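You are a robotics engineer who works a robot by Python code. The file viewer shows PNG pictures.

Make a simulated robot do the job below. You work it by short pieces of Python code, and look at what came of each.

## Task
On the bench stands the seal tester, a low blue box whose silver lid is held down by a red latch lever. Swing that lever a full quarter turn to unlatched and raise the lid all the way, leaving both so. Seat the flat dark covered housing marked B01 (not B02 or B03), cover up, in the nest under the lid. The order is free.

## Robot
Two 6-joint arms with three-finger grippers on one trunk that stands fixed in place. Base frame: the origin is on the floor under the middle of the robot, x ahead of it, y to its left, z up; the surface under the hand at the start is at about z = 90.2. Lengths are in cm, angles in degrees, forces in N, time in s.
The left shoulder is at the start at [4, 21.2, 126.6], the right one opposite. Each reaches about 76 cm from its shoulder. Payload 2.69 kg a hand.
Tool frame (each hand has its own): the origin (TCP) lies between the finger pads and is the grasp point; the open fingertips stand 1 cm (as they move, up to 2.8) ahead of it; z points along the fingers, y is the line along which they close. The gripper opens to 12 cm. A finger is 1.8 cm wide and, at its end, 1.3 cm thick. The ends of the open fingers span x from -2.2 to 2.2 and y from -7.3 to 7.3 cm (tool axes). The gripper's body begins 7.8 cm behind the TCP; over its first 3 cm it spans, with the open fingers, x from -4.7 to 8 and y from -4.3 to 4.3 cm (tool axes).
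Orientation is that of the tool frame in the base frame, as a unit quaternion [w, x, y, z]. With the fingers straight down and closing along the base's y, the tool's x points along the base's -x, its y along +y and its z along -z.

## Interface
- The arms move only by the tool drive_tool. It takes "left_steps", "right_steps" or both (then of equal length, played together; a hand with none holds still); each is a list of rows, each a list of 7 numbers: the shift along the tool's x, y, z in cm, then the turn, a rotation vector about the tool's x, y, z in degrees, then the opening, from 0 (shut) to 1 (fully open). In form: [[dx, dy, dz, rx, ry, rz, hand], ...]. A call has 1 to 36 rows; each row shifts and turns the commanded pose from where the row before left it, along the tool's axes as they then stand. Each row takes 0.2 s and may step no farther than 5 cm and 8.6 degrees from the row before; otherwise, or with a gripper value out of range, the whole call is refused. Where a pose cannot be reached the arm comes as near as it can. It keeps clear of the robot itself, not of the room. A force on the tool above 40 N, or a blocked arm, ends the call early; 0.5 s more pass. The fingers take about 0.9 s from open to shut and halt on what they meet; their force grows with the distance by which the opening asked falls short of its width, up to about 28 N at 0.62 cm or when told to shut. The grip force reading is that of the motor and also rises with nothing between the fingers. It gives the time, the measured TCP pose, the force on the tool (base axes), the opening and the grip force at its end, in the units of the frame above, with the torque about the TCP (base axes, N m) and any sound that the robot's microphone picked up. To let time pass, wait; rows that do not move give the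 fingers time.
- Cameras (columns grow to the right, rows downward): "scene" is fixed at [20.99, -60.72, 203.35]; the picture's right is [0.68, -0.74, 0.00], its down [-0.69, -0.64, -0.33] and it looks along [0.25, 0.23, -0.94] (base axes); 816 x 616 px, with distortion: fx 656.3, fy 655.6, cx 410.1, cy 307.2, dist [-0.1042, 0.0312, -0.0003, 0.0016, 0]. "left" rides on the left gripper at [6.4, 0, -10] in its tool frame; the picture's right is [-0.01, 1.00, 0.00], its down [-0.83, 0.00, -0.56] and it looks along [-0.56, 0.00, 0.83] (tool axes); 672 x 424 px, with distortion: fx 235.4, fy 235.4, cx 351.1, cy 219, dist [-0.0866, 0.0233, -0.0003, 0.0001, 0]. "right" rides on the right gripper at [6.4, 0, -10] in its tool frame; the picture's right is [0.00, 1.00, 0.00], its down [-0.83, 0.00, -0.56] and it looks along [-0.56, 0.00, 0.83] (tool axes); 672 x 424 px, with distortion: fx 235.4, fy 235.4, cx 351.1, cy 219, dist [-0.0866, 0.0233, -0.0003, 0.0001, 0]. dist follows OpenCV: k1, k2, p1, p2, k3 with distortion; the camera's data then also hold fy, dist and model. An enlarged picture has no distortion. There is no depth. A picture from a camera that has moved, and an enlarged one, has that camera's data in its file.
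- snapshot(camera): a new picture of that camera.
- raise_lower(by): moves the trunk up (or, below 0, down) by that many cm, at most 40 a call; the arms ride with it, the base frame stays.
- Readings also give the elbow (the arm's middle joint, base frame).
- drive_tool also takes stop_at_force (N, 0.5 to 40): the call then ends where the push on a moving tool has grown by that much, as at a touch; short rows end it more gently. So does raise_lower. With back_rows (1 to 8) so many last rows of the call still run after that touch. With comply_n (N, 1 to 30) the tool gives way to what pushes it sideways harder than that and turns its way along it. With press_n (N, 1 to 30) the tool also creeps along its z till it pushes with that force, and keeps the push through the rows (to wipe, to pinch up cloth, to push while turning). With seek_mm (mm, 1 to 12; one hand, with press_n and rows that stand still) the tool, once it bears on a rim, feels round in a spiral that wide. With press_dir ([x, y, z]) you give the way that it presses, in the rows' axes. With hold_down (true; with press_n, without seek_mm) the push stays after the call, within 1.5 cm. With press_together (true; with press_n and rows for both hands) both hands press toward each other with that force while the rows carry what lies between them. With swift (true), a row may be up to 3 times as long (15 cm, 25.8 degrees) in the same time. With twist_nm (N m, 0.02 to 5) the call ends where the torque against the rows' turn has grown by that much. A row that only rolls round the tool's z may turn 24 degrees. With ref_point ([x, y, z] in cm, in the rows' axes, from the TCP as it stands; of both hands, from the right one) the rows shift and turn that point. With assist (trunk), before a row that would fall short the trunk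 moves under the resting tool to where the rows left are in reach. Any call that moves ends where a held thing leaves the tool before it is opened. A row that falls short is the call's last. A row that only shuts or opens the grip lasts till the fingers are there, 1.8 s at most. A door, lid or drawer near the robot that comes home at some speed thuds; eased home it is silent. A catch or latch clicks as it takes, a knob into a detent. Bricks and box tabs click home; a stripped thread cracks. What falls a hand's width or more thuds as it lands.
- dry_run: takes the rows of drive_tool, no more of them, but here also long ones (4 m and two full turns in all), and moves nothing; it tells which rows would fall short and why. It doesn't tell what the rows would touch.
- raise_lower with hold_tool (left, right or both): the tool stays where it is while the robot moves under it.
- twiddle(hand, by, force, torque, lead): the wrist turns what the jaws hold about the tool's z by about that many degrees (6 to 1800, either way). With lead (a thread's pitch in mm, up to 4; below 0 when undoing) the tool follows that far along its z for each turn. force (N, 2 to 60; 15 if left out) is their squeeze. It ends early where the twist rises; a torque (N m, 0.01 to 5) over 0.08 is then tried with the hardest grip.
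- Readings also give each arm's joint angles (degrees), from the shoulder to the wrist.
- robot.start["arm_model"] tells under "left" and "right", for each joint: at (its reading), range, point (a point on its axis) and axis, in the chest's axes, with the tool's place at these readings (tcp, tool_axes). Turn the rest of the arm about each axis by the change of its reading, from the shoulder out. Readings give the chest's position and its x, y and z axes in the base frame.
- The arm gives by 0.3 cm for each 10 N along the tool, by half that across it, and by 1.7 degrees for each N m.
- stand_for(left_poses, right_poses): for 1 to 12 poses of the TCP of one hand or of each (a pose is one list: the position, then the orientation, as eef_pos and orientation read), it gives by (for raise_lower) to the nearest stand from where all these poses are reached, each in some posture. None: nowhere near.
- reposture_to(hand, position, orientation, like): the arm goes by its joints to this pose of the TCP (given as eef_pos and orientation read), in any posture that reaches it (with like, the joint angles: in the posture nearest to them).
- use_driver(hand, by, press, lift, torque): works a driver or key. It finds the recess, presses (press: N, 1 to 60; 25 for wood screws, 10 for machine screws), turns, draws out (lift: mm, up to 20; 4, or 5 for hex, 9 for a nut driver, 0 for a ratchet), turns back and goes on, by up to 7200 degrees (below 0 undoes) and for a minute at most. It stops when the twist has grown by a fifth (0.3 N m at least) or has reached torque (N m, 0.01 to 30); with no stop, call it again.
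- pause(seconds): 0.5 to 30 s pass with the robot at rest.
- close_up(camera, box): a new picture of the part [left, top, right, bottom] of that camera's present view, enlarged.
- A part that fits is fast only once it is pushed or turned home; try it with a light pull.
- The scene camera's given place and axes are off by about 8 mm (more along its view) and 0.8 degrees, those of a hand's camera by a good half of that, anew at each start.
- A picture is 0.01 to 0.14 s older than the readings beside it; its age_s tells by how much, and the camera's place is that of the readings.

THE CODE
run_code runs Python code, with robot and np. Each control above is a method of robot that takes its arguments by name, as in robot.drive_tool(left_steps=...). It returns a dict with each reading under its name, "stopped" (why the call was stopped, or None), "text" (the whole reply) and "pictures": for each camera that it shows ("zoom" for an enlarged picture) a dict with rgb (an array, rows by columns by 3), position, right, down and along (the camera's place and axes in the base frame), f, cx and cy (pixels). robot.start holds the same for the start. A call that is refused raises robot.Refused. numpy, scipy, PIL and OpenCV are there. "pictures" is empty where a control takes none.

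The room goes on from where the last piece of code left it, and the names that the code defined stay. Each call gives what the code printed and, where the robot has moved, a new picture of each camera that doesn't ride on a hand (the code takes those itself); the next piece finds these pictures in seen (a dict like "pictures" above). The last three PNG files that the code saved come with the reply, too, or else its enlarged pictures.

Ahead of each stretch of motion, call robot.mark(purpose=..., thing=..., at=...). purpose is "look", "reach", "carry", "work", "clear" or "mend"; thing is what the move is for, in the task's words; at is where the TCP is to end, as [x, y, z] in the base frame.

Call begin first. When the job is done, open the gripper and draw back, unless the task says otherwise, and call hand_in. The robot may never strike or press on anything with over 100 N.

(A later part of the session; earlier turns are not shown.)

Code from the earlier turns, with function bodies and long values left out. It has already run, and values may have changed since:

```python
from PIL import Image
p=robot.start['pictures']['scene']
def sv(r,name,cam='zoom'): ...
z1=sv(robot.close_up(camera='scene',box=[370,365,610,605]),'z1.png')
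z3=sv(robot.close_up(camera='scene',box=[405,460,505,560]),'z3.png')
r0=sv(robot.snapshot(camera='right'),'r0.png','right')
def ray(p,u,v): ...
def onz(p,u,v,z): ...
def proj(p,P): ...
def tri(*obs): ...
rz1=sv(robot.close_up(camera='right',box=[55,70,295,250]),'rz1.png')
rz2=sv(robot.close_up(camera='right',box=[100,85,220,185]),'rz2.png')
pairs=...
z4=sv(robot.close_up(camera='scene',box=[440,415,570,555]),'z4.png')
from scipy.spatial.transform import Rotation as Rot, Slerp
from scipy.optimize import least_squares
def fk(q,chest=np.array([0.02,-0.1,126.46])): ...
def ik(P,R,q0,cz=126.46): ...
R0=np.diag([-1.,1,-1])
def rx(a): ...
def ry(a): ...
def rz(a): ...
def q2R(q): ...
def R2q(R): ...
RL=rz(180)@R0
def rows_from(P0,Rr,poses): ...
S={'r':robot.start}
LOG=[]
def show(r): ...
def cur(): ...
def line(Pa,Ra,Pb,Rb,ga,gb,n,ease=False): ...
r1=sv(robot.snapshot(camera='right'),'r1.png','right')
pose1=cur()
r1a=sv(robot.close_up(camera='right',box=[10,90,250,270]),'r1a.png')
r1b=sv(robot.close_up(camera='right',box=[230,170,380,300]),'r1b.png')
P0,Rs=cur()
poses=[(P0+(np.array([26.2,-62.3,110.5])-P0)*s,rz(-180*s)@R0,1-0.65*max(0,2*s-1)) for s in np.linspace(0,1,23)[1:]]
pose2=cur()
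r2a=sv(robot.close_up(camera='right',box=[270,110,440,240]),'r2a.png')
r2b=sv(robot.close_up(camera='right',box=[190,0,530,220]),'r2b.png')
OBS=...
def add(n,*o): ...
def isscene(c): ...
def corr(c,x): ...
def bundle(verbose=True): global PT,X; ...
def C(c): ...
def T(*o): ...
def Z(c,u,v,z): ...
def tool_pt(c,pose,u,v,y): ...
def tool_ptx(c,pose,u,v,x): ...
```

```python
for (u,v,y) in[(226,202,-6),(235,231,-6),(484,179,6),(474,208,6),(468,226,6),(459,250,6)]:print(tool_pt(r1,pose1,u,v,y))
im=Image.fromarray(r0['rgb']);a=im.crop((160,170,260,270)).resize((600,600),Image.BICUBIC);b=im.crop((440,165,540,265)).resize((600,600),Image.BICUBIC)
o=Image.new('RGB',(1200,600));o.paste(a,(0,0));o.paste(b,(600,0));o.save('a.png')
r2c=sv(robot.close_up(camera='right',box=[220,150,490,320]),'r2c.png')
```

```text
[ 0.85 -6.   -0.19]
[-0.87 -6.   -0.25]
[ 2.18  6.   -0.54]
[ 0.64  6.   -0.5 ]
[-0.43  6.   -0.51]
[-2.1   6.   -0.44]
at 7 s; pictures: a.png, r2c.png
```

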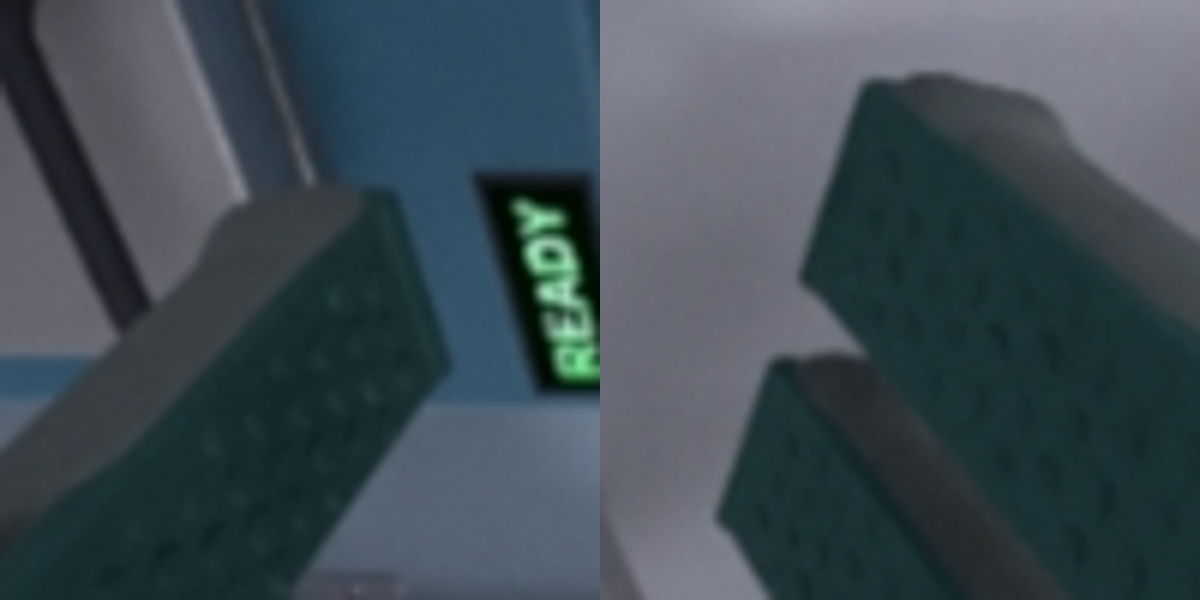

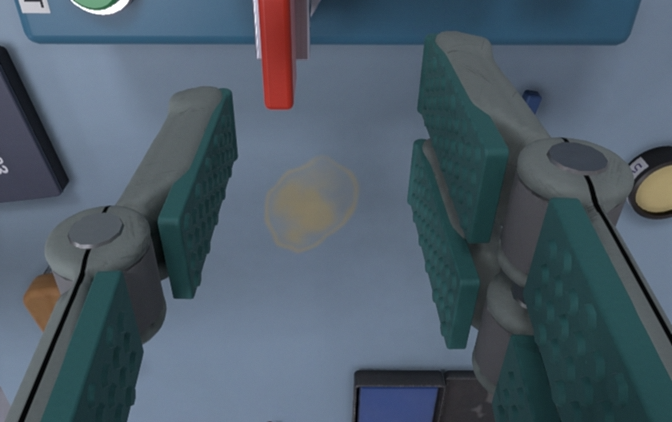

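```python
P0,Rs=cur()
PL=np.array([26.28,-60.82,104.5])
robot.mark(purpose='reach',thing='red latch lever',at=PL.tolist())
poses=[(np.array([26.32,-61.4,108.9]),RL,.33),(np.array([26.28,-60.9,107.2]),RL,.3),(np.array([26.28,-60.82,105.6]),RL,.27),(PL,RL,.25)]
show(robot.drive_tool(right_steps=rows_from(P0,Rs,poses),stop_at_force=8))
r3=sv(robot.snapshot(camera='right'),'r3.png','right');pose3=cur()
r3a=sv(robot.close_up(camera='right',box=[250,120,450,290]),'r3a.png')
```

```text
clock: 9.7
right_eef_pos: [26.14, -60.89, 104.71]
right_orientation: [0.001, 1.0, 0.001, 0.001]
right_ft_force: [0.4, 0.2, -0.3]
right_moment: [0.01, 0.03, -0.01]
right_opening: 2.98
right_gripper_force: 0.0
right_joint angles: [16.8, 96.1, 0.0, 70.8, -90.1, 107.7, -20.3]
right_elbow: [5.85, -50.55, 119.91]
right joints allow a turn about the tool's z of: [190.0, -150.0]
trunk travel left (down, up): [-28.3, 21.5]
chest position: [-0.02, 0.09, 115.54]
at 10 s; pictures: scene, r3.png, r3a.png
```

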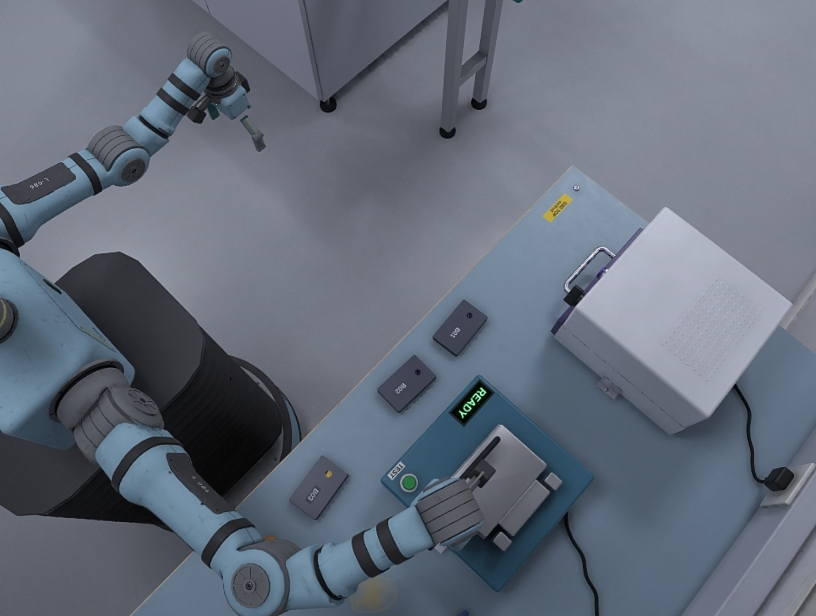

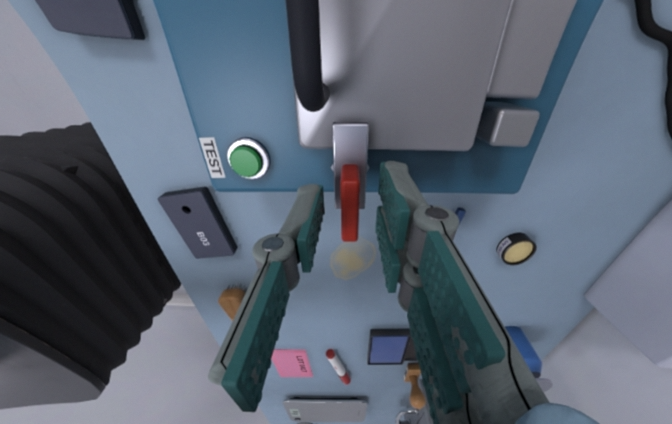

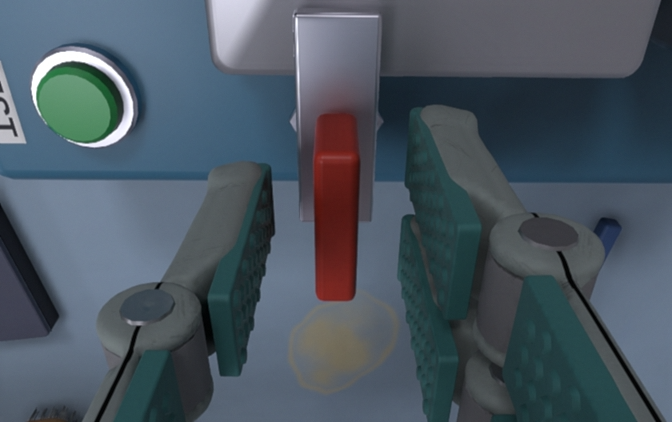

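```python
add('tongue near',(r3a,295,15));add('tongue far',(r3a,381,16));add('red +x near',(r3a,315,152));add('red +x far',(r3a,358,152));add('red -x near',(r3a,317,299));add('red -x far',(r3a,354,299));add('button',(r3a,75,105))
P0,Rs=cur()
robot.mark(purpose='work',thing='red latch lever',at=PL.tolist())
show(robot.drive_tool(right_steps=rows_from(P0,Rs,[(PL,Rs,.15),(PL,Rs,0)])))
show(robot.drive_tool(right_steps=[[0,0,0,0,0,-a,0] for a in (1.5,1.5,2,2,3,4,6)],twist_nm=0.4))
r4=sv(robot.snapshot(camera='right'),'r4.png','right');pose4=cur()
```

```text
clock: 10.3
right_eef_pos: [26.26, -60.74, 104.44]
right_orientation: [0.0, 1.0, 0.0, 0.0]
right_ft_force: [0.9, -0.3, -0.6]
right_moment: [0.04, 0.06, -0.04]
right_opening: 0.9
right_gripper_force: 27.7
right_joint angles: [16.9, 95.6, 0.0, 71.0, -90.5, 107.7, -20.0]
right_elbow: [5.61, -50.41, 119.03]
right joints allow a turn about the tool's z of: [190.0, -150.0]
trunk travel left (down, up): [-28.3, 21.5]
chest position: [-0.01, 0.07, 115.54]
clock: 11.2
right_eef_pos: [26.26, -60.75, 104.44]
right_orientation: [0.0, 1.0, 0.001, 0.0]
right_ft_force: [0.0, 0.8, 0.9]
right_moment: [0.02, 0.02, -0.15]
right_opening: 0.9
right_gripper_force: 28.2
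right_joint angles: [16.2, 96.1, 0.0, 70.8, -89.8, 107.2, -20.2]
right_elbow: [5.9, -50.28, 119.41]
right joints allow a turn about the tool's z of: [190.0, -150.0]
trunk travel left (down, up): [-28.3, 21.4]
chest position: [-0.03, 0.09, 115.54]
stopped in row 2 (right hand): the torque grew by the amount asked; the commanded pose is now the measured one
at 11 s; pictures: scene, r4.png
```

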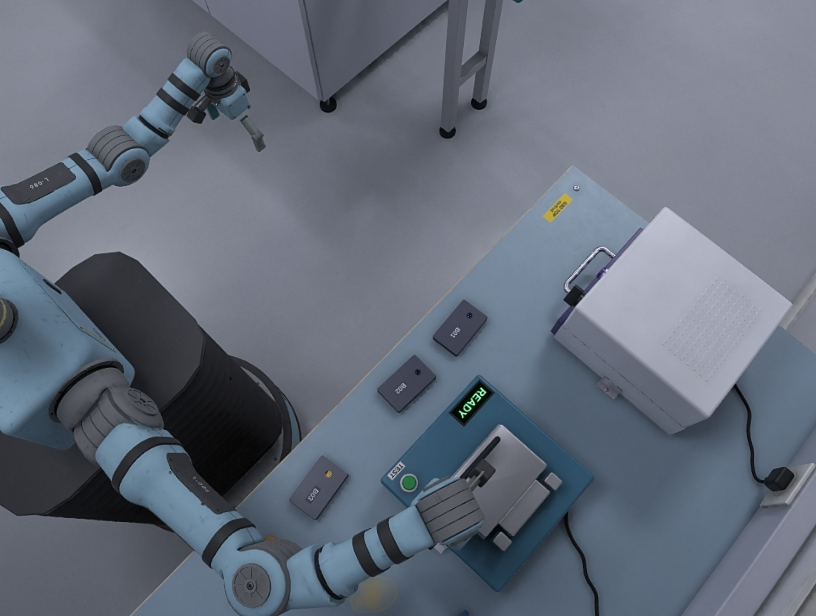

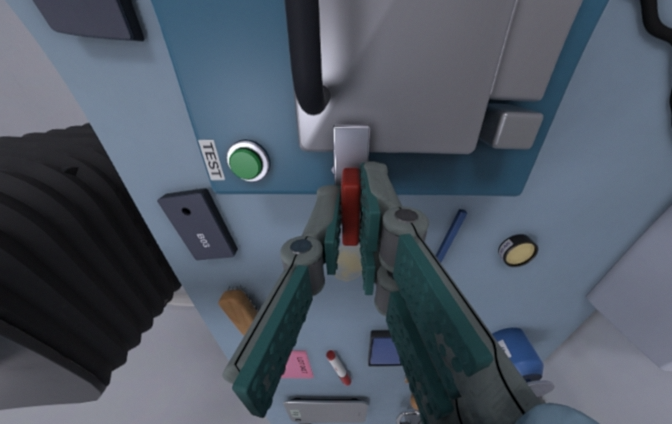

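```python
show(robot.drive_tool(right_steps=[[0,0,0,0,0,a,0] for a in (1.5,2,3,5,7,8,8,8,8,8,8,7,6,4,3,2,1.5,1,1,1)],twist_nm=0.5))
r4=sv(robot.snapshot(camera='right'),'r4.png','right');pose4=cur()
print(Rot.from_matrix(cur()[1]@RL.T).as_rotvec(degrees=True))
```

```text
clock: 15.6
right_eef_pos: [26.47, -60.83, 104.43]
right_orientation: [0.0, -0.706, 0.709, -0.001]
right_ft_force: [0.0, 0.0, 0.2]
right_moment: [0.09, 0.0, 0.21]
right_opening: 0.9
right_gripper_force: 28.0
right_joint angles: [15.8, 96.3, 0.0, 70.9, -89.3, 106.8, 70.3]
right_elbow: [5.65, -50.37, 119.58]
right joints allow a turn about the tool's z of: [100.0, -240.0]
trunk travel left (down, up): [-28.3, 21.4]
chest position: [-0.02, 0.08, 115.54]
stopped in row 20 (right hand): the torque grew by the amount asked; the commanded pose is now the measured one
[ -0.    -0.13 -90.24]
at 16 s; pictures: scene, r4.png
```

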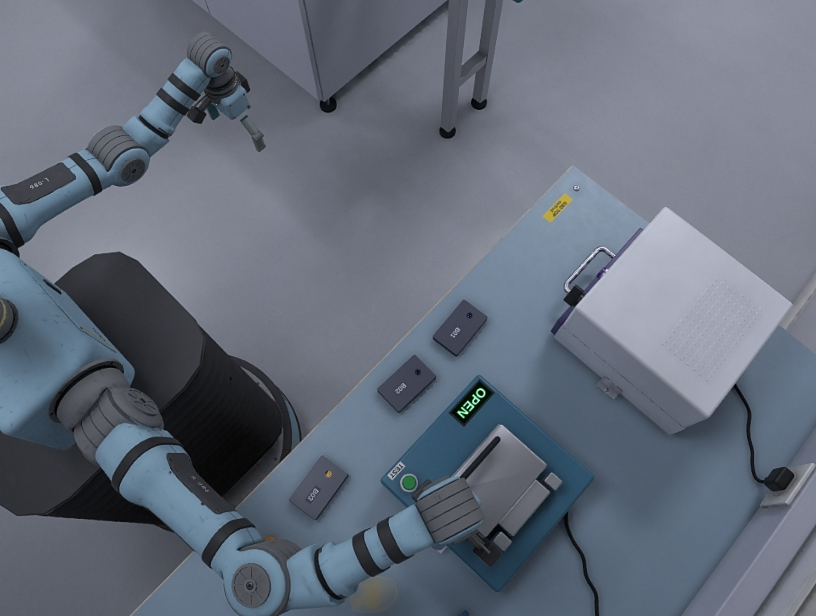

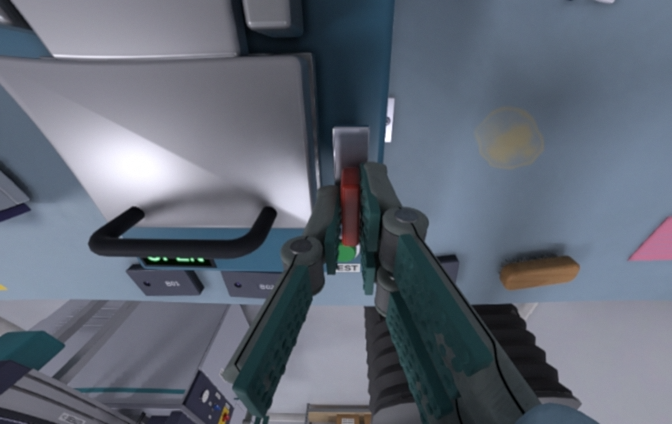

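```python
r4a=sv(robot.close_up(camera='right',box=[70,150,330,314]),'r4a.png')
r4b=sv(robot.close_up(camera='right',box=[170,0,430,164]),'r4b.png')
r4c=sv(robot.close_up(camera='right',box=[250,140,450,320]),'r4c.png')
```

```text
at 16 s; pictures: r4a.png, r4b.png, r4c.png
```

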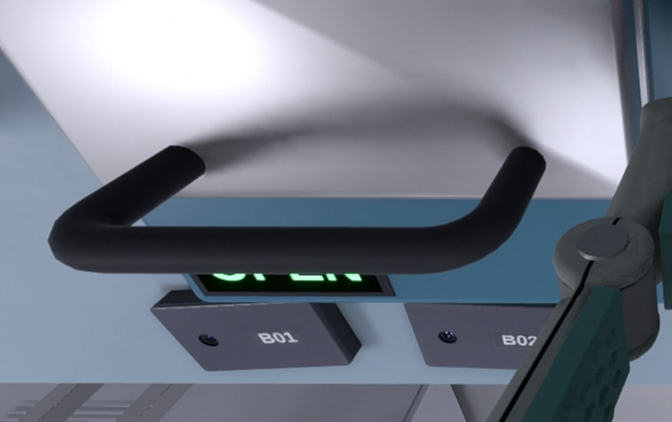

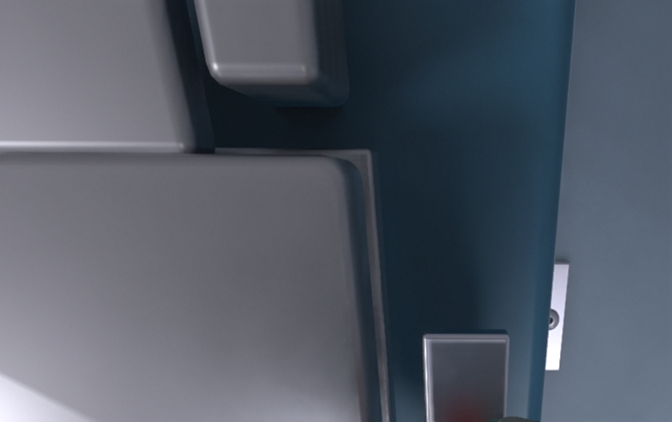

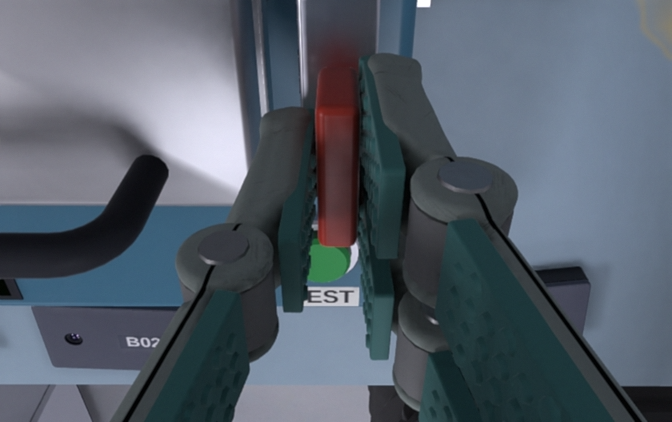

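```python
add('B01 lens',(r4a,208,340));add('B02 lens',(r4a,450,337));add('screw',(r4b,550,320))
add('nest back corner',(z3,584,481),(r4b,371,150),(rz2,170,206))
bundle()
def bar_line(obs):
    A=[];b=[]
    for c,u,v in obs:
        o,d=ray(C(c),u,v);n=np.array([-d[2],d[1]]);n/=np.linalg.norm(n);A.append(n);b.append(n@o[1:])
    s=np.linalg.lstsq(np.array(A),np.array(b),rcond=None)[0];return s,np.array(A)@s-b
print('bar',bar_line([(r4a,300,250),(r2b,209,60),(r3,305,40),(r1a,220,370),(rz1,332,300),(z4,285,200)]))
print('bar w',Z(r3,289,40,105),Z(r3,320,40,105))
print('feet',Z(r4a,527,160,101.8),Z(r4a,183,160,101.8))
print('front edge',bar_line([(r4a,300,197),(r1a,298,280),(r3,298,120),(z4,250,185)]))
print('lid top',bar_line([(r4a,527,160),(r1a,252,256),(r2b,238,180),(rz2,412,317)]))
print('block front edge',bar_line([(r4b,260,68),(r2b,482,220),(z4,372,522),(rz2,110,265)]))
print('block back edge',bar_line([(r2b,534,220),(z4,420,572),(rz2,40,265)]))
print('knuckle front',bar_line([(r4b,100,148),(r2b,476,90),(z4,459,375),(rz1,208,275)]))
for u,v in[(378,470),(442,528),(600,336),(538,279),(388,503),(437,549),(401,592),(353,545),(606,247),(652,290),(619,330),(573,287),(385,40),(584,217),(318,527),(122,335)]:print((u,v),Z(z4,u,v,101.7))
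print('finger');
for u,v in[(360,58),(420,62),(385,168),(403,168),(466,177),(411,190),(517,190)]:print(tool_ptx(r4c,pose4,u,v,2.2))
for u,v in[(312,110),(262,116),(224,246),(177,255),(272,255)]:print(tool_ptx(r4c,pose4,u,v,.9))
for u,v in[(223,370),(255,385)]:print(tool_ptx(r4,pose4,u,v,.9))
```

```text
[-0.44 -0.08 -0.59  0.68 -0.36 -0.09 -0.03 -0.03  0.11 -0.18  0.22  0.28] [0.47 0.41 0.41 0.21 0.24 0.23 0.07 0.2  0.3  0.1  0.14 0.17] 25.425473331375503
B01 lens [ 56.28 -41.16  92.65] [0.1  0.11 0.39] [0.06, 0.07, 0.03, 0.03]
B02 lens [ 42.24 -41.43  92.65] [0.07 0.07 0.38] [0.05, 0.06, 0.05, 0.08]
B01 a [ 57.94 -38.24  92.68] [0.15 0.11 0.4 ] [0.02, 0.02, 0.01]
B01 b [ 58.23 -43.87  92.74] [0.14 0.11 0.4 ] [0.03, 0.03, 0.03]
B01 c [ 49.23 -44.38  92.51] [0.11 0.08 0.4 ] [0.02, 0.02, 0.04]
B01 d [ 48.86 -38.79  92.49] [0.14 0.1  0.41] [0.12, 0.07, 0.07]
button [ 26.95 -53.54  99.12] [0.04 0.04 0.37] [0.05, 0.05, 0.02, 0.05, 0.04]
screw [ 23.11 -62.69  91.44] [0.06 0.06 0.38] [0.02, 0.04, 0.04, 0.02]
tongue near [ 30.08 -59.99 102.47] [0.05 0.05 0.37] [0.02, 0.04, 0.03, 0.05, 0.04]
tongue far [ 30.09 -61.68 102.44] [0.05 0.06 0.37] [0.02, 0.0, 0.01, 0.04, 0.05]
red +x near [ 28.04 -60.43 104.68] [0.05 0.06 0.36] [0.03, 0.11, 0.06, 0.06, 0.05]
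red +x far [ 28.06 -61.24 104.6 ] [0.05 0.06 0.36] [0.02, 0.03, 0.03, 0.03, 0.03]
red -x near [ 24.52 -60.37 104.61] [0.06 0.05 0.37] [0.03, 0.02, 0.05, 0.06]
red -x far [ 24.53 -61.21 104.59] [0.06 0.05 0.37] [0.01, 0.05, 0.05, 0.07]
nest corner [ 28.51 -57.85  99.02] [0.05 0.06 0.37] [0.02, 0.02, 0.01]
ready [ 47.08 -50.79  98.37] [0.16 0.13 0.41] [0.05, 0.26, 0.28]
ready2 [ 39.44 -50.74  98.5 ] [0.11 0.09 0.45] [0.07, 0.07]
ready3 [ 39.5  -53.95  98.28] [0.1  0.09 0.43] [0.01, 0.01]
test a [ 25.47 -50.23  98.21] [0.04 0.04 0.37] [0.02, 0.05, 0.03, 0.01]
test b [ 25.48 -51.33  98.18] [0.04 0.04 0.37] [0.01, 0.06, 0.06, 0.02]
test c [ 28.51 -50.23  98.17] [0.04 0.04 0.37] [0.02, 0.05, 0.02, 0.02]
test d [ 28.51 -51.33  98.2 ] [0.04 0.05 0.38] [0.07, 0.07, 0.04, 0.05]
ready4 [ 47.14 -53.98  98.25] [0.11 0.09 0.39] [0.05, 0.03, 0.02]
B03 hole [ 19.19 -42.38  92.5 ] [0.08 0.09 0.41] [0.02, 0.06, 0.05, 0.08]
nest back corner [ 28.51 -67.76  99.3 ] [0.07 0.05 0.38] [0.02, 0.03, 0.03]
bar (array([-59.32, 105.41]), array([ 0.  , -0.02, -0.01, -0.11,  0.14, -0.01]))
bar w [ 33.4  -58.71 105.  ] [ 33.39 -59.76 105.  ]
feet [ 31.58 -59.29 101.8 ] [ 40.65 -59.3  101.8 ]
front edge (array([-58.05, 101.78]), array([ 0.02,  0.02,  0.04, -0.07]))
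lid top (array([-59.24, 101.82]), array([ 0.05,  0.02, -0.06,  0.01]))
block front edge (array([-68.81, 101.37]), array([ 0.03,  0.14, -0.13, -0.06]))
block back edge (array([-70.99, 101.43]), array([ 0.07, -0.04, -0.04]))
knuckle front (array([-67.47, 103.68]), array([ 0.11, -0.32,  0.13,  0.1 ]))
(378, 470) [ 31.41 -67.7  101.7 ]
(442, 528) [ 31.46 -70.56 101.7 ]
(600, 336) [ 40.23 -70.56 101.7 ]
(538, 279) [ 40.26 -67.71 101.7 ]
(388, 503) [ 30.82 -68.66 101.7 ]
(437, 549) [ 30.82 -70.87 101.7 ]
(401, 592) [ 28.9  -70.85 101.7 ]
(353, 545) [ 28.94 -68.65 101.7 ]
(606, 247) [ 42.79 -68.8  101.7 ]
(652, 290) [ 42.73 -70.93 101.7 ]
(619, 330) [ 40.85 -70.93 101.7 ]
(573, 287) [ 40.89 -68.8  101.7 ]
(385, 40) [ 43.09 -58.19 101.7 ]
(584, 217) [ 43.08 -67.56 101.7 ]
(318, 527) [ 28.56 -67.38 101.7 ]
(122, 335) [ 28.72 -58.09 101.7 ]
finger
[2.2  0.48 1.02]
[2.2  1.72 0.8 ]
[ 2.2   0.68 -3.32]
[ 2.2   0.94 -3.32]
[ 2.2   1.79 -3.55]
[ 2.2   0.99 -3.87]
[ 2.2   2.42 -3.87]
[ 0.9  -0.56  1.2 ]
[ 0.9  -1.66  0.9 ]
[ 0.9  -1.74 -3.51]
[ 0.9  -2.41 -3.72]
[ 0.9  -0.99 -3.72]
[ 0.9  -2.77 -7.66]
[ 0.9  -1.98 -7.93]
at 16 s; pictures: none, as the robot has not moved
```

```python
H=np.array([-69.8,100.4]);BAR=np.array([-59.32,105.4])
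def lidpt(yz,th,H_=None):
    h=H if H_ is None else H_
    t=np.radians(th);v=np.array(yz)-h;return h+np.array([v[0]*np.cos(t)-v[1]*np.sin(t),v[0]*np.sin(t)+v[1]*np.cos(t)])
def Rh(al,ph):return rx(-ph)@ry(-al)@RL
print(Rh(20,20)[:,2])
def lidpose(th,xg=34.6):
    s=th/95;al=10+20*s;ph=22*s**1.3
    return np.r_[xg,lidpt(BAR,th)],Rh(al,ph)
q=np.array([5,105,0,60,-75,100,-20.])
for th in list(range(0,91,10))+[95,100]:
    P,R=lidpose(th);q,e=ik(P,R,q,115.54);print(th,P,q,round(e,2))
P0,Rs=cur();Pg,Rg=lidpose(0);Pa=Pg-3.8*Rg[:,2]
poses=[(P0,Rs,.22),(P0+[0,0,1.5],Rs,.25)]
sl=Slerp([0,1],Rot.from_matrix([Rs,Rg]))
Pu=P0+[0,0,3.2];poses.append((Pu,Rs,.27))
for s in np.linspace(0,1,13)[1:]:
    e=s*s*(3-2*s);P=Pu*(1-e)+Pa*e;P[2]=Pu[2]+(Pa[2]-Pu[2])*min(1,s*4)+0.6*np.sin(np.pi*s)
    poses.append((P,sl(s).as_matrix(),.28))
poses+=line(Pa,Rg,Pg,Rg,.28,.25,4,True)
print(robot.dry_run(right_steps=rows_from(P0,Rs,poses+[(*lidpose(t),.05) for t in np.linspace(0,95,17)[1:]]))['text'])
```

```text
[ 0.34 -0.32 -0.88]
0 [ 34.6  -59.32 105.4 ] [-13.73 114.82   0.    65.1  -58.06  78.28 -22.98] 0.0
10 [ 34.6  -60.35 107.14] [-11.69 115.16   0.    62.95 -58.45  79.01 -24.81] 0.0
20 [ 34.6  -61.66 108.68] [-10.44 115.57   0.    60.34 -58.82  79.04 -27.19] 0.0
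30 [ 34.6  -63.22 109.97] [-10.08 115.96   0.    57.12 -58.84  78.42 -30.27] 0.0
40 [ 34.6  -64.99 110.97] [-10.52 116.19   0.    53.39 -58.44  77.17 -33.98] 0.0
50 [ 34.6  -66.89 111.64] [-11.68 116.19   0.    49.31 -57.56  75.34 -38.21] 0.0
60 [ 34.6  -68.89 111.98] [-13.47 115.88   0.    45.05 -56.1   72.93 -42.83] 0.0
70 [ 34.6  -70.91 111.96] [-15.79 115.25   0.    40.83 -54.01  70.   -47.76] 0.0
80 [ 34.6  -72.9  111.59] [-18.5  114.25   0.    36.91 -51.26  66.56 -52.88] 0.0
90 [ 34.6  -74.8  110.88] [-21.37 112.89   0.    33.63 -48.01  62.62 -58.07] 0.0
95 [ 34.6  -75.69 110.4 ] [-22.75 112.06   0.    32.35 -46.31  60.45 -60.63] 0.0
100 [ 34.6  -76.54 109.85] [-24.02 111.13   0.    31.39 -44.63  58.14 -63.15] 0.0
every row is in reach
at 16 s; pictures: scene
```

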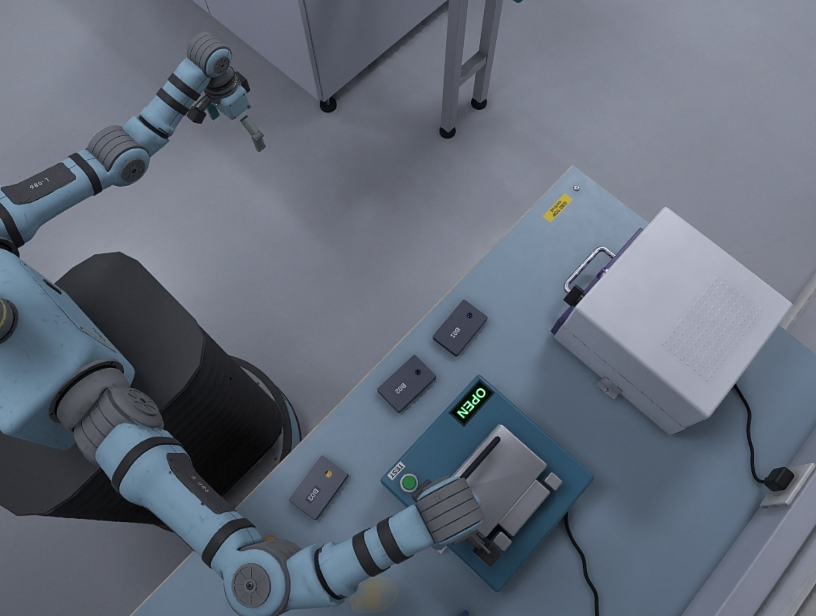

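```python
rows=rows_from(P0,Rs,poses)
robot.mark(purpose='clear',thing='red latch lever',at=Pu.tolist())
r=robot.drive_tool(right_steps=rows[:3]);show(r)
assert r['stopped'] is None
robot.mark(purpose='reach',thing='lid handle',at=Pg.tolist())
show(robot.drive_tool(right_steps=rows[3:]))
r5=sv(robot.snapshot(camera='right'),'r5.png','right');pose5=cur()
r5a=sv(robot.close_up(camera='right',box=[230,130,530,340]),'r5a.png')
print(Pg,Rot.from_matrix(cur()[1]@Rg.T).as_rotvec(degrees=True))
```

```text
clock: 17.2
right_eef_pos: [26.58, -60.77, 107.37]
right_orientation: [0.003, -0.706, 0.708, 0.0]
right_ft_force: [0.1, -0.8, -0.4]
right_moment: [-0.05, 0.02, -0.04]
right_opening: 3.32
right_gripper_force: 0.0
right_joint angles: [5.0, 106.7, 0.0, 66.3, -76.3, 101.2, 67.1]
right_elbow: [6.24, -49.22, 124.3]
right joints allow a turn about the tool's z of: [100.0, -240.0]
trunk travel left (down, up): [-28.3, 21.4]
chest position: [-0.02, 0.07, 115.54]
clock: 20.9
right_eef_pos: [34.52, -59.27, 105.4]
right_orientation: [0.001, 0.996, 0.001, 0.089]
right_ft_force: [0.3, -0.1, 0.8]
right_moment: [0.03, -0.02, 0.03]
right_opening: 3.02
right_gripper_force: 0.0
right_joint angles: [-12.5, 114.0, 0.0, 65.7, -59.3, 78.7, -22.6]
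right_elbow: [9.18, -47.77, 126.72]
right joints allow a turn about the tool's z of: [190.0, -150.0]
trunk travel left (down, up): [-28.3, 21.4]
chest position: [-0.02, 0.07, 115.55]
[ 34.6  -59.32 105.4 ] [-0.12 -0.21  0.1 ]
at 21 s; pictures: scene, r5.png, r5a.png
```

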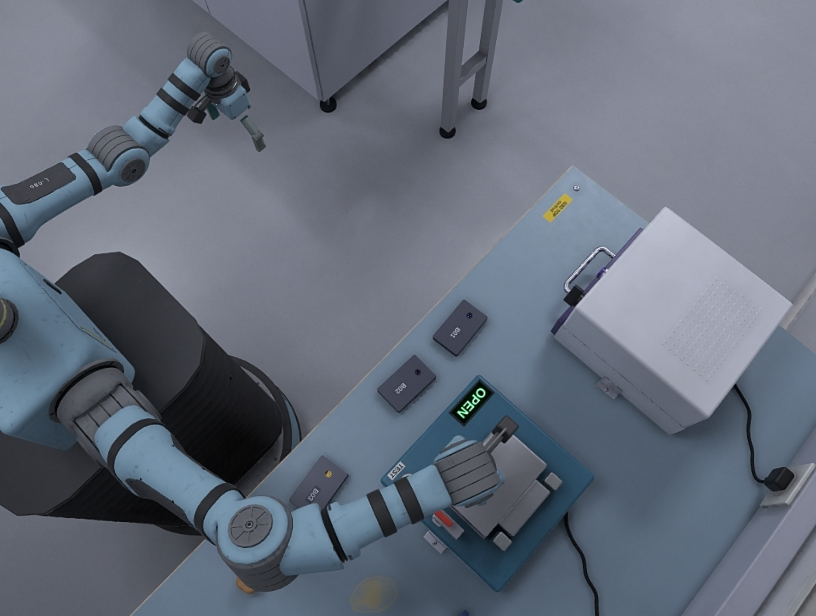

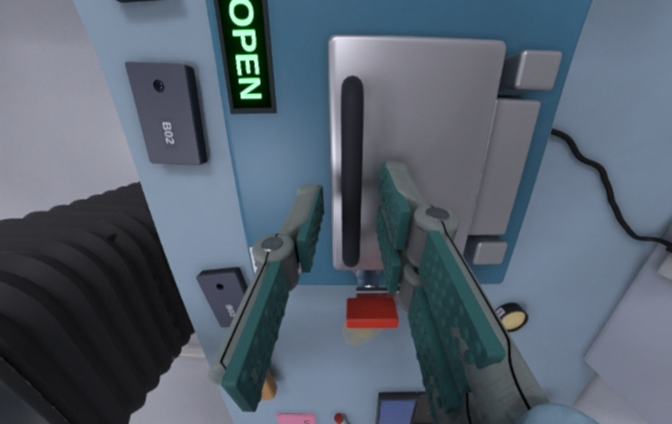

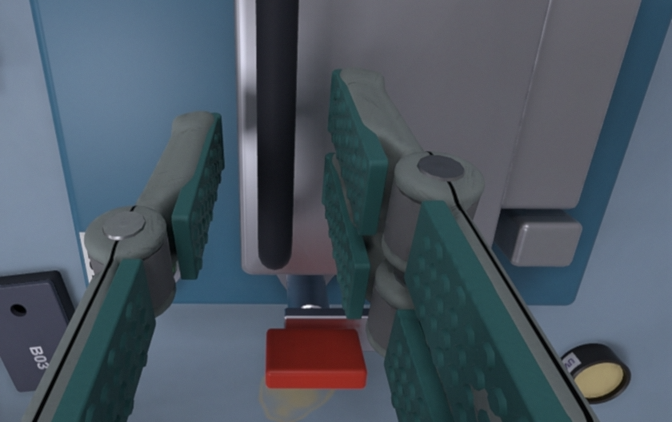

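```python
robot.mark(purpose='work',thing='lid',at=lidpose(95)[0].tolist())
G=0.05
show(robot.drive_tool(right_steps=[[0,0,0,0,0,0,G]]))
poses=[(*lidpose(t),G) for t in np.arange(2.5,50.1,2.5)]
show(robot.drive_tool(right_steps=rows_from(Pg,Rg,poses),stop_at_force=15))
r6=sv(robot.snapshot(camera='right'),'r6.png','right');pose6=cur()
r6a=sv(robot.close_up(camera='right',box=[230,130,530,340]),'r6a.png')
print(poses[-1][0])
```

```text
clock: 22.2
right_eef_pos: [34.4, -59.33, 105.27]
right_orientation: [0.0, 0.996, -0.001, 0.088]
right_ft_force: [0.6, -3.8, -0.2]
right_mean force: [0.59, -1.56, 0.12]
right_moment: [0.0, -0.04, -0.06]
right_opening: 0.97
right_gripper_force: 18.1
right_joint angles: [-12.0, 113.9, 0.0, 66.2, -59.7, 78.7, -22.0]
right_elbow: [9.39, -47.97, 126.63]
right joints allow a turn about the tool's z of: [190.0, -150.0]
trunk travel left (down, up): [-28.3, 21.4]
chest position: [0.05, -0.07, 115.65]
clock: 26.9
right_eef_pos: [34.3, -66.69, 111.74]
right_orientation: [0.081, 0.981, 0.009, 0.178]
right_ft_force: [-2.6, 4.1, 1.8]
right_moment: [0.13, 0.08, -0.34]
right_opening: 0.97
right_gripper_force: 16.5
right_joint angles: [-10.3, 115.7, 0.0, 50.0, -58.8, 76.0, -37.1]
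right_elbow: [9.23, -47.8, 127.52]
right joints allow a turn about the tool's z of: [210.0, -130.0]
trunk travel left (down, up): [-28.3, 21.4]
chest position: [-0.09, 0.11, 115.66]
[ 34.6  -66.89 111.64]
at 27 s; pictures: scene, r6.png, r6a.png
```

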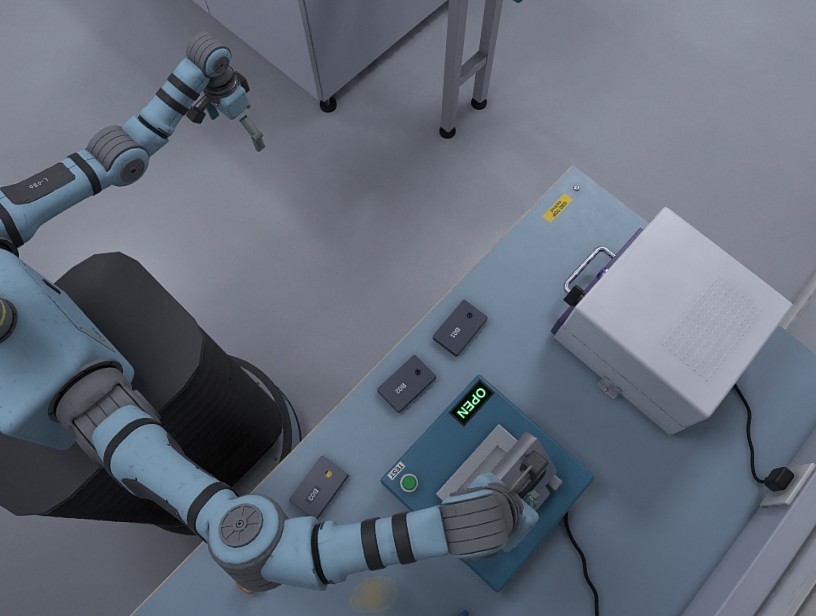

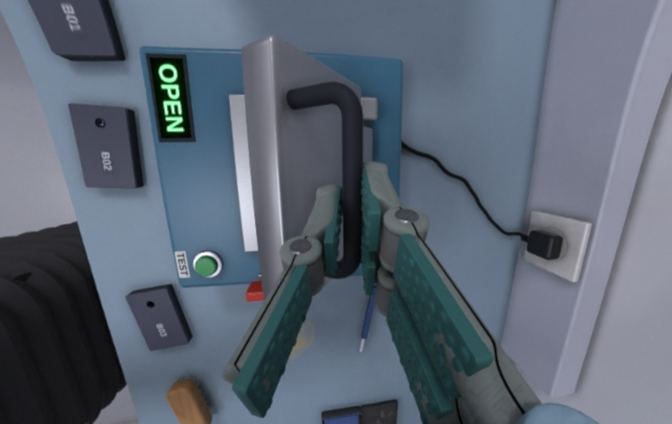

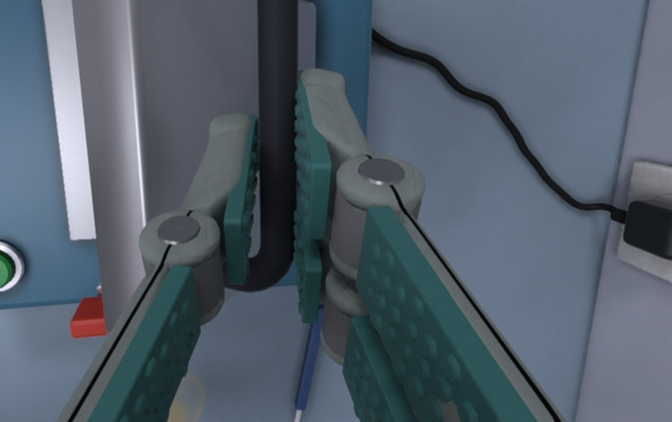

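```python
poses=[(*lidpose(t),G) for t in np.arange(52.5,95.1,2.5)]
show(robot.drive_tool(right_steps=rows_from(*lidpose(50),poses),stop_at_force=8))
r7=sv(robot.snapshot(camera='right'),'r7.png','right');pose7=cur()
r7a=sv(robot.close_up(camera='right',box=[150,60,490,330]),'r7a.png')
s7=sv(robot.close_up(camera='scene',box=[420,415,600,555]),'s7.png')
print(poses[-1][0])
```

```text
clock: 31.4
right_eef_pos: [34.22, -75.34, 110.51]
right_orientation: [0.179, 0.95, 0.041, 0.252]
right_ft_force: [-3.4, 2.5, -2.2]
right_moment: [0.18, 0.13, -0.14]
right_opening: 0.97
right_gripper_force: 17.0
right_joint angles: [-20.0, 111.5, 0.0, 34.1, -49.5, 61.3, -58.3]
right_elbow: [10.38, -48.65, 124.97]
right joints allow a turn about the tool's z of: [230.0, -110.0]
trunk travel left (down, up): [-28.3, 21.4]
chest position: [-0.0, 0.11, 115.62]
stopped in row 18 (right hand): the force on the tool changed by as much as was asked; the commanded pose now lies on the row's line, as far along as the tool got
[ 34.6  -75.69 110.4 ]
at 31 s; pictures: scene, r7.png, r7a.png, s7.png
```

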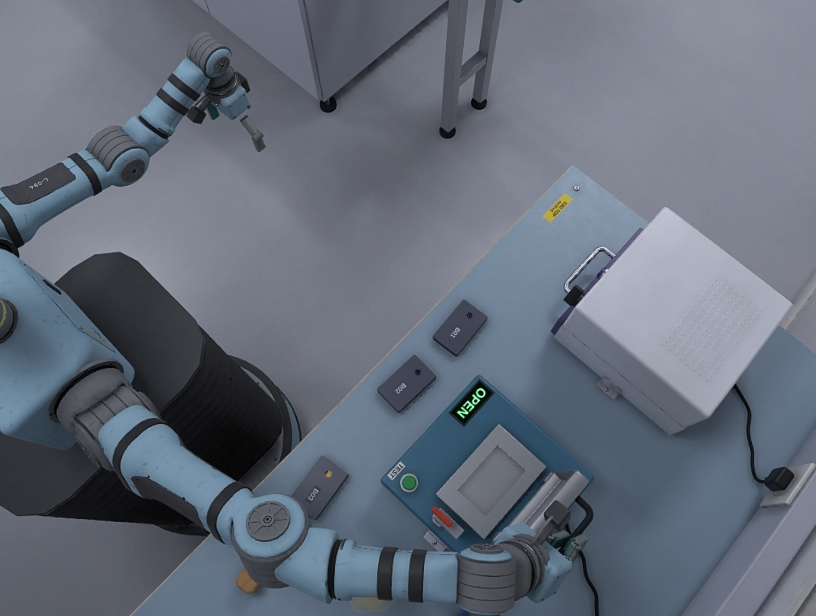

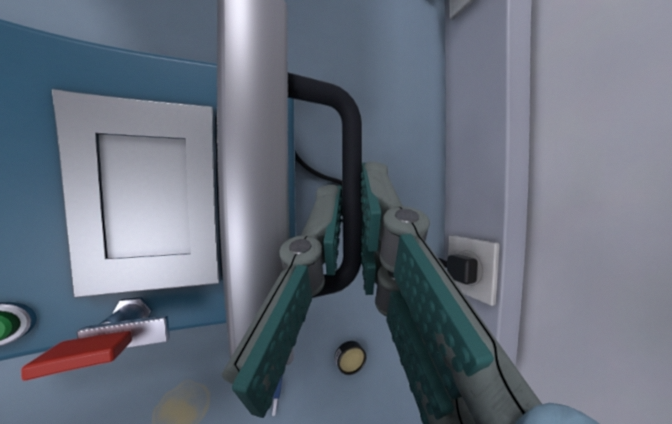

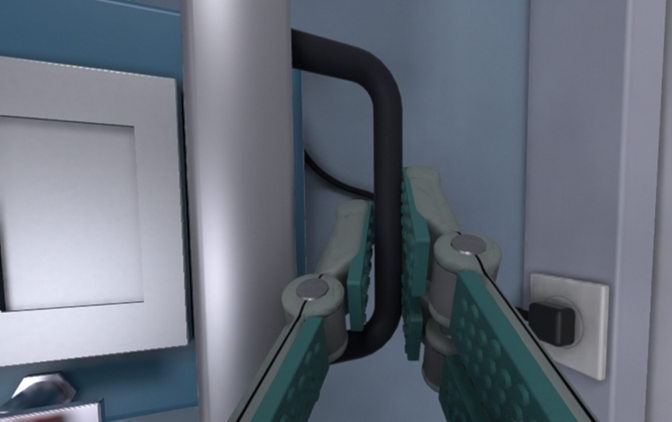

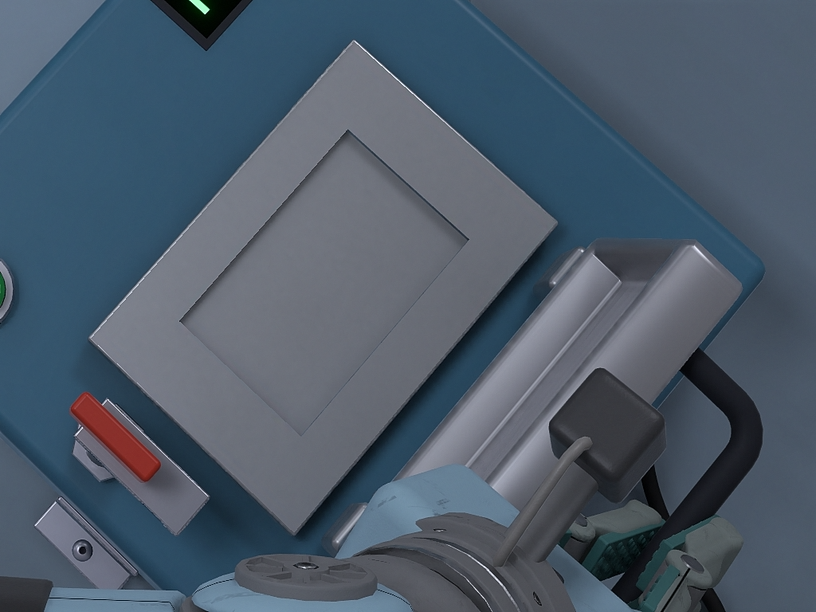

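```python
r7b=sv(robot.close_up(camera='right',box=[30,75,250,310]),'r7b.png')
r7c=sv(robot.close_up(camera='right',box=[260,170,400,300]),'r7c.png')
s7b=sv(robot.close_up(camera='scene',box=[530,465,610,565]),'s7b.png')
```

```text
at 31 s; pictures: r7b.png, r7c.png, s7b.png
```

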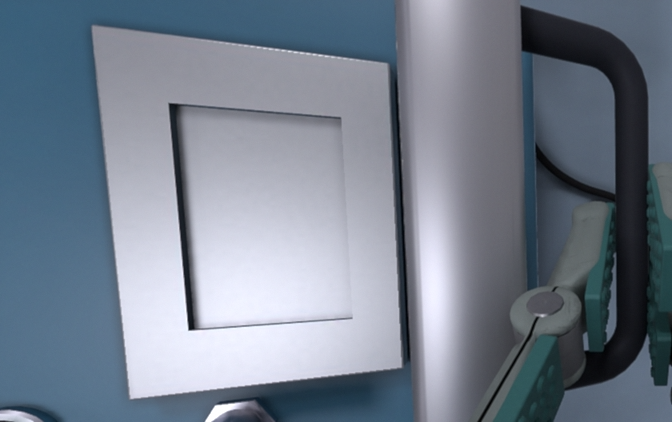

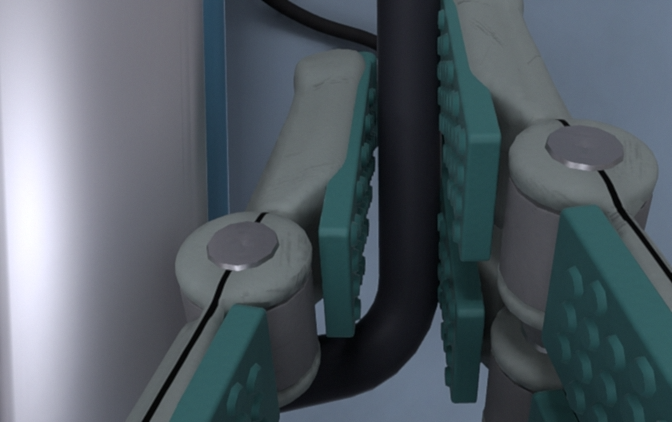

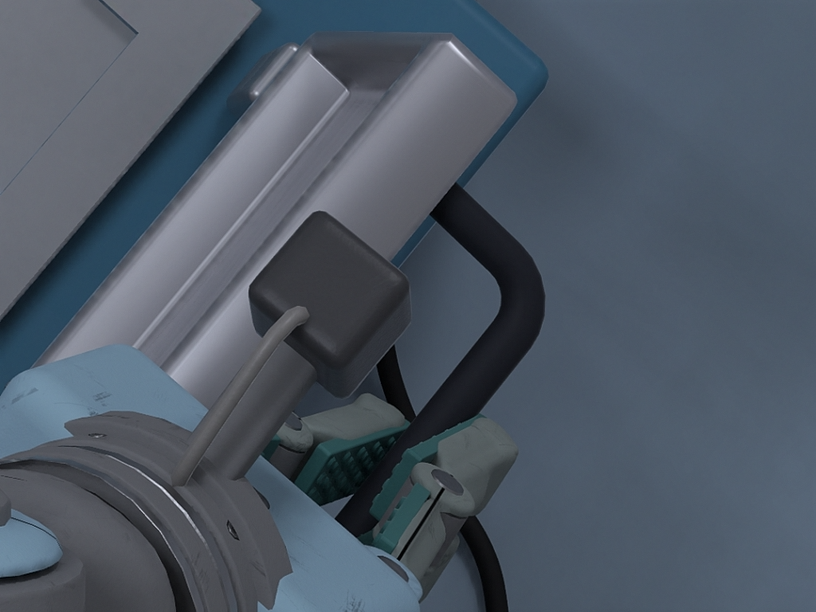

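```python
OBS['nest corner']=[(s7,90,339),(r7b,129,399),(r1a,303,164),(rz2,469,206)]
OBS['nest back corner']=[(s7,296,535),(r7b,402,368),(r4b,371,150)]
add('nest c3',(s7,354,41),(r7b,92,26));add('nest c4',(s7,558,222),(r7b,389,63))
add('pk1',(s7,180,321),(r7b,189,331));add('pk2',(s7,302,436),(r7b,353,318));add('pk3',(s7,347,129),(r7b,168,103));add('pk4',(s7,470,239),(r7b,342,117))
add('B02 lens',(r5,158.5,85.5),(r6,100,123));add('B03 hole',(r5a,18,310),(r6,150,304));add('button',(r6,205,266))
bundle()
print('bar',bar_line([(r7a,387,200),(s7b,460,388)]))
print('lid edge top',bar_line([(r7a,293,150),(s7b,470,168)]))
print('lid edge bottom',bar_line([(r7a,188,150),(s7b,385,112)]))
print('rear bottom',Z(s7b,312,36,102.5),'front bottom',Z(s7b,449,35,112.2))
for th in(90,93,96):print(th,lidpt(BAR,th),lidpt([-58.05,101.8],th),lidpt([-58.05,99.3],th),lidpt([-67.6,99.3],th))
print([tool_ptx(r7c,pose7,u,v,0.9) for u,v in[(177,265)]])
```

```text
[-0.59 -0.05  0.29  0.55 -0.31 -0.16 -0.08 -0.46  0.8  -0.09  0.28  0.23] [0.48 0.37 0.24 0.2  0.24 0.2  0.07 0.1  0.11 0.09 0.13 0.14] 30.507749634412654
B01 lens [ 56.26 -41.15  91.79] [0.1  0.09 0.19] [0.06, 0.07, 0.03, 0.02]
B02 lens [ 42.21 -41.44  91.77] [0.06 0.07 0.18] [0.06, 0.05, 0.08, 0.08, 0.06, 0.06]
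B01 a [ 57.9  -38.22  91.82] [0.14 0.1  0.23] [0.03, 0.02, 0.01]
B01 b [ 58.2  -43.85  91.88] [0.14 0.09 0.23] [0.03, 0.02, 0.03]
B01 c [ 49.2  -44.36  91.66] [0.11 0.08 0.23] [0.02, 0.03, 0.05]
B01 d [ 48.83 -38.78  91.65] [0.14 0.09 0.24] [0.13, 0.06, 0.07]
button [ 26.96 -53.53  98.33] [0.04 0.04 0.15] [0.05, 0.07, 0.01, 0.05, 0.05, 0.06]
screw [ 23.12 -62.7   90.62] [0.05 0.06 0.18] [0.03, 0.04, 0.05, 0.01]
tongue near [ 30.09 -59.96 101.67] [0.04 0.05 0.14] [0.02, 0.04, 0.02, 0.05, 0.04]
tongue far [ 30.1  -61.65 101.64] [0.05 0.05 0.14] [0.02, 0.01, 0.01, 0.04, 0.05]
red +x near [ 28.05 -60.4  103.88] [0.05 0.05 0.14] [0.03, 0.11, 0.06, 0.06, 0.05]
red +x far [ 28.07 -61.2  103.81] [0.04 0.05 0.14] [0.02, 0.04, 0.03, 0.04, 0.03]
red -x near [ 24.53 -60.35 103.83] [0.05 0.05 0.15] [0.03, 0.02, 0.05, 0.05]
red -x far [ 24.54 -61.18 103.81] [0.05 0.05 0.15] [0.02, 0.04, 0.05, 0.06]
nest corner [ 28.49 -57.72  98.38] [0.05 0.05 0.17] [0.1, 0.07, 0.04, 0.02]
ready [ 47.06 -50.76  97.53] [0.16 0.12 0.24] [0.04, 0.27, 0.28]
ready2 [ 39.42 -50.72  97.69] [0.11 0.09 0.3 ] [0.08, 0.08]
ready3 [ 39.49 -53.93  97.47] [0.1  0.09 0.27] [0.02, 0.02]
test a [ 25.47 -50.22  97.43] [0.04 0.04 0.16] [0.02, 0.06, 0.03, 0.0]
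test b [ 25.48 -51.32  97.4 ] [0.04 0.04 0.16] [0.01, 0.06, 0.06, 0.02]
test c [ 28.5  -50.22  97.39] [0.04 0.04 0.16] [0.03, 0.04, 0.02, 0.02]
test d [ 28.51 -51.32  97.41] [0.04 0.05 0.17] [0.07, 0.07, 0.05, 0.05]
ready4 [ 47.13 -53.96  97.42] [0.11 0.09 0.19] [0.04, 0.02, 0.02]
B03 hole [ 19.19 -42.4   91.79] [0.08 0.08 0.2 ] [0.01, 0.05, 0.06, 0.08, 0.05, 0.04]
nest back corner [ 28.52 -67.72  98.82] [0.06 0.05 0.31] [0.03, 0.03, 0.01]
nest c3 [ 43.34 -57.9   98.6 ] [0.1  0.08 0.25] [0.0, 0.0]
nest c4 [ 43.42 -67.77  98.4 ] [0.15 0.07 0.43] [0.02, 0.02]
pk1 [ 31.2  -59.85  98.61] [0.06 0.07 0.26] [0.01, 0.01]
pk2 [ 31.2  -65.72  98.58] [0.07 0.06 0.33] [0.0, 0.0]
pk3 [ 40.67 -59.84  98.55] [0.09 0.08 0.27] [0.0, 0.0]
pk4 [ 40.7  -65.76  98.46] [0.12 0.07 0.39] [0.01, 0.01]
bar (array([-75.61, 110.05]), array([0., 0.]))
lid edge top (array([-71.55, 119.15]), array([-0., -0.]))
lid edge bottom (array([-70.23, 112.8 ]), array([-0., -0.]))
rear bottom [ 42.87 -68.84 102.5 ] front bottom [ 42.9  -70.32 112.2 ]
90 [-74.8  110.88] [-71.2  112.15] [-68.7  112.15] [-68.7 102.6]
93 [-75.34 110.6 ] [-71.81 112.06] [-69.32 112.19] [-68.82 102.65]
96 [-75.87 110.3 ] [-72.42 111.94] [-69.93 112.2 ] [-68.94 102.7 ]
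[array([ 0.9 , -2.43, -2.94])]
at 31 s; pictures: none, as the robot has not moved
```

```python
def onx(c,u,v,x):
    o,d=ray(C(c),u,v);return o+d*(x-o[0])/d[0]
print('closed bar',bar_line([(r4a,300,250),(r2b,209,60),(r3,305,40),(r1a,220,370),(rz1,332,300),(z4,285,200),(r5a,277,100)]))
print('lid top',bar_line([(r4a,527,160),(r1a,252,256),(r2b,238,180),(rz2,412,317)]))
print('feet',Z(r4a,527,160,101.),Z(r4a,183,160,101.), Z(z4,372,104,104.2),Z(z4,198,303,103))
a=onx(r7b,522,29,40.5);b=onx(r7b,590,46,40.5);print(a,b,np.degrees(np.arctan2(*(b-a)[[2,1]])))
print('leg tri',T((r7b,625,70),(s7b,520,280)))
print('r6',[onx(r6,u,v,43.2) for u,v in[(270,36),(361,86),(242,47)]],onx(r6,292,98,40.5),onx(r6,330,93,40.5))
import matplotlib;matplotlib.use('Agg');import matplotlib.pyplot as plt
```

```text
closed bar (array([-59.29, 104.59]), array([ 0.02, -0.04, -0.02, -0.11,  0.14, -0.03,  0.02]))
lid top (array([-59.22, 101.01]), array([ 0.07,  0.02, -0.08,  0.02]))
feet [ 31.6  -59.29 101.  ] [ 40.65 -59.29 101.  ] [ 40.32 -59.34 104.2 ] [ 31.16 -59.33 103.  ]
[ 40.5  -72.67 109.97] [ 40.5  -74.57 109.67] -171.04978808347133
leg tri (array([ 39.99, -75.33, 110.05]), [0.23, 0.23])
r6 [array([ 43.2 , -63.26, 109.55]), array([ 43.2 , -69.17, 102.57]), array([ 43.2 , -61.64, 108.31])] [ 40.5  -64.14 109.09] [ 40.5  -66.02 110.16]
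Traceback (most recent call last):
  File "code22", line 10, in <module>
    import matplotlib;matplotlib.use('Agg');import matplotlib.pyplot as plt
    ^^^^^^^^^^^^^^^^^
ModuleNotFoundError: No module named 'matplotlib'
at 31 s; pictures: none, as the robot has not moved
```

```python
robot.mark(purpose='work',thing='lid',at=[34.2,-75.6,110.6])
show(robot.drive_tool(right_steps=[[0,0.15,0,0,0,0,0.15],[0,0.15,-0.3,0,0,0,0.15]]))
r8=sv(robot.snapshot(camera='right'),'r8.png','right');pose8=cur()
r8a=sv(robot.close_up(camera='right',box=[150,60,490,330]),'r8a.png')
s8b=sv(robot.close_up(camera='scene',box=[530,465,610,565]),'s8b.png')
```

```text
clock: 32.2
right_eef_pos: [34.32, -75.52, 110.78]
right_orientation: [0.18, 0.949, 0.05, 0.254]
right_ft_force: [-0.2, 4.5, -6.3]
right_moment: [0.08, -0.05, 0.03]
right_opening: 1.83
right_gripper_force: 3.2
right_joint angles: [-21.9, 112.0, 0.0, 31.7, -46.4, 61.8, -61.2]
right_elbow: [10.8, -48.31, 124.75]
right joints allow a turn about the tool's z of: [230.0, -110.0]
trunk travel left (down, up): [-28.3, 21.4]
chest position: [-0.06, -0.01, 115.73]
at 32 s; pictures: scene, r8.png, r8a.png, s8b.png
```

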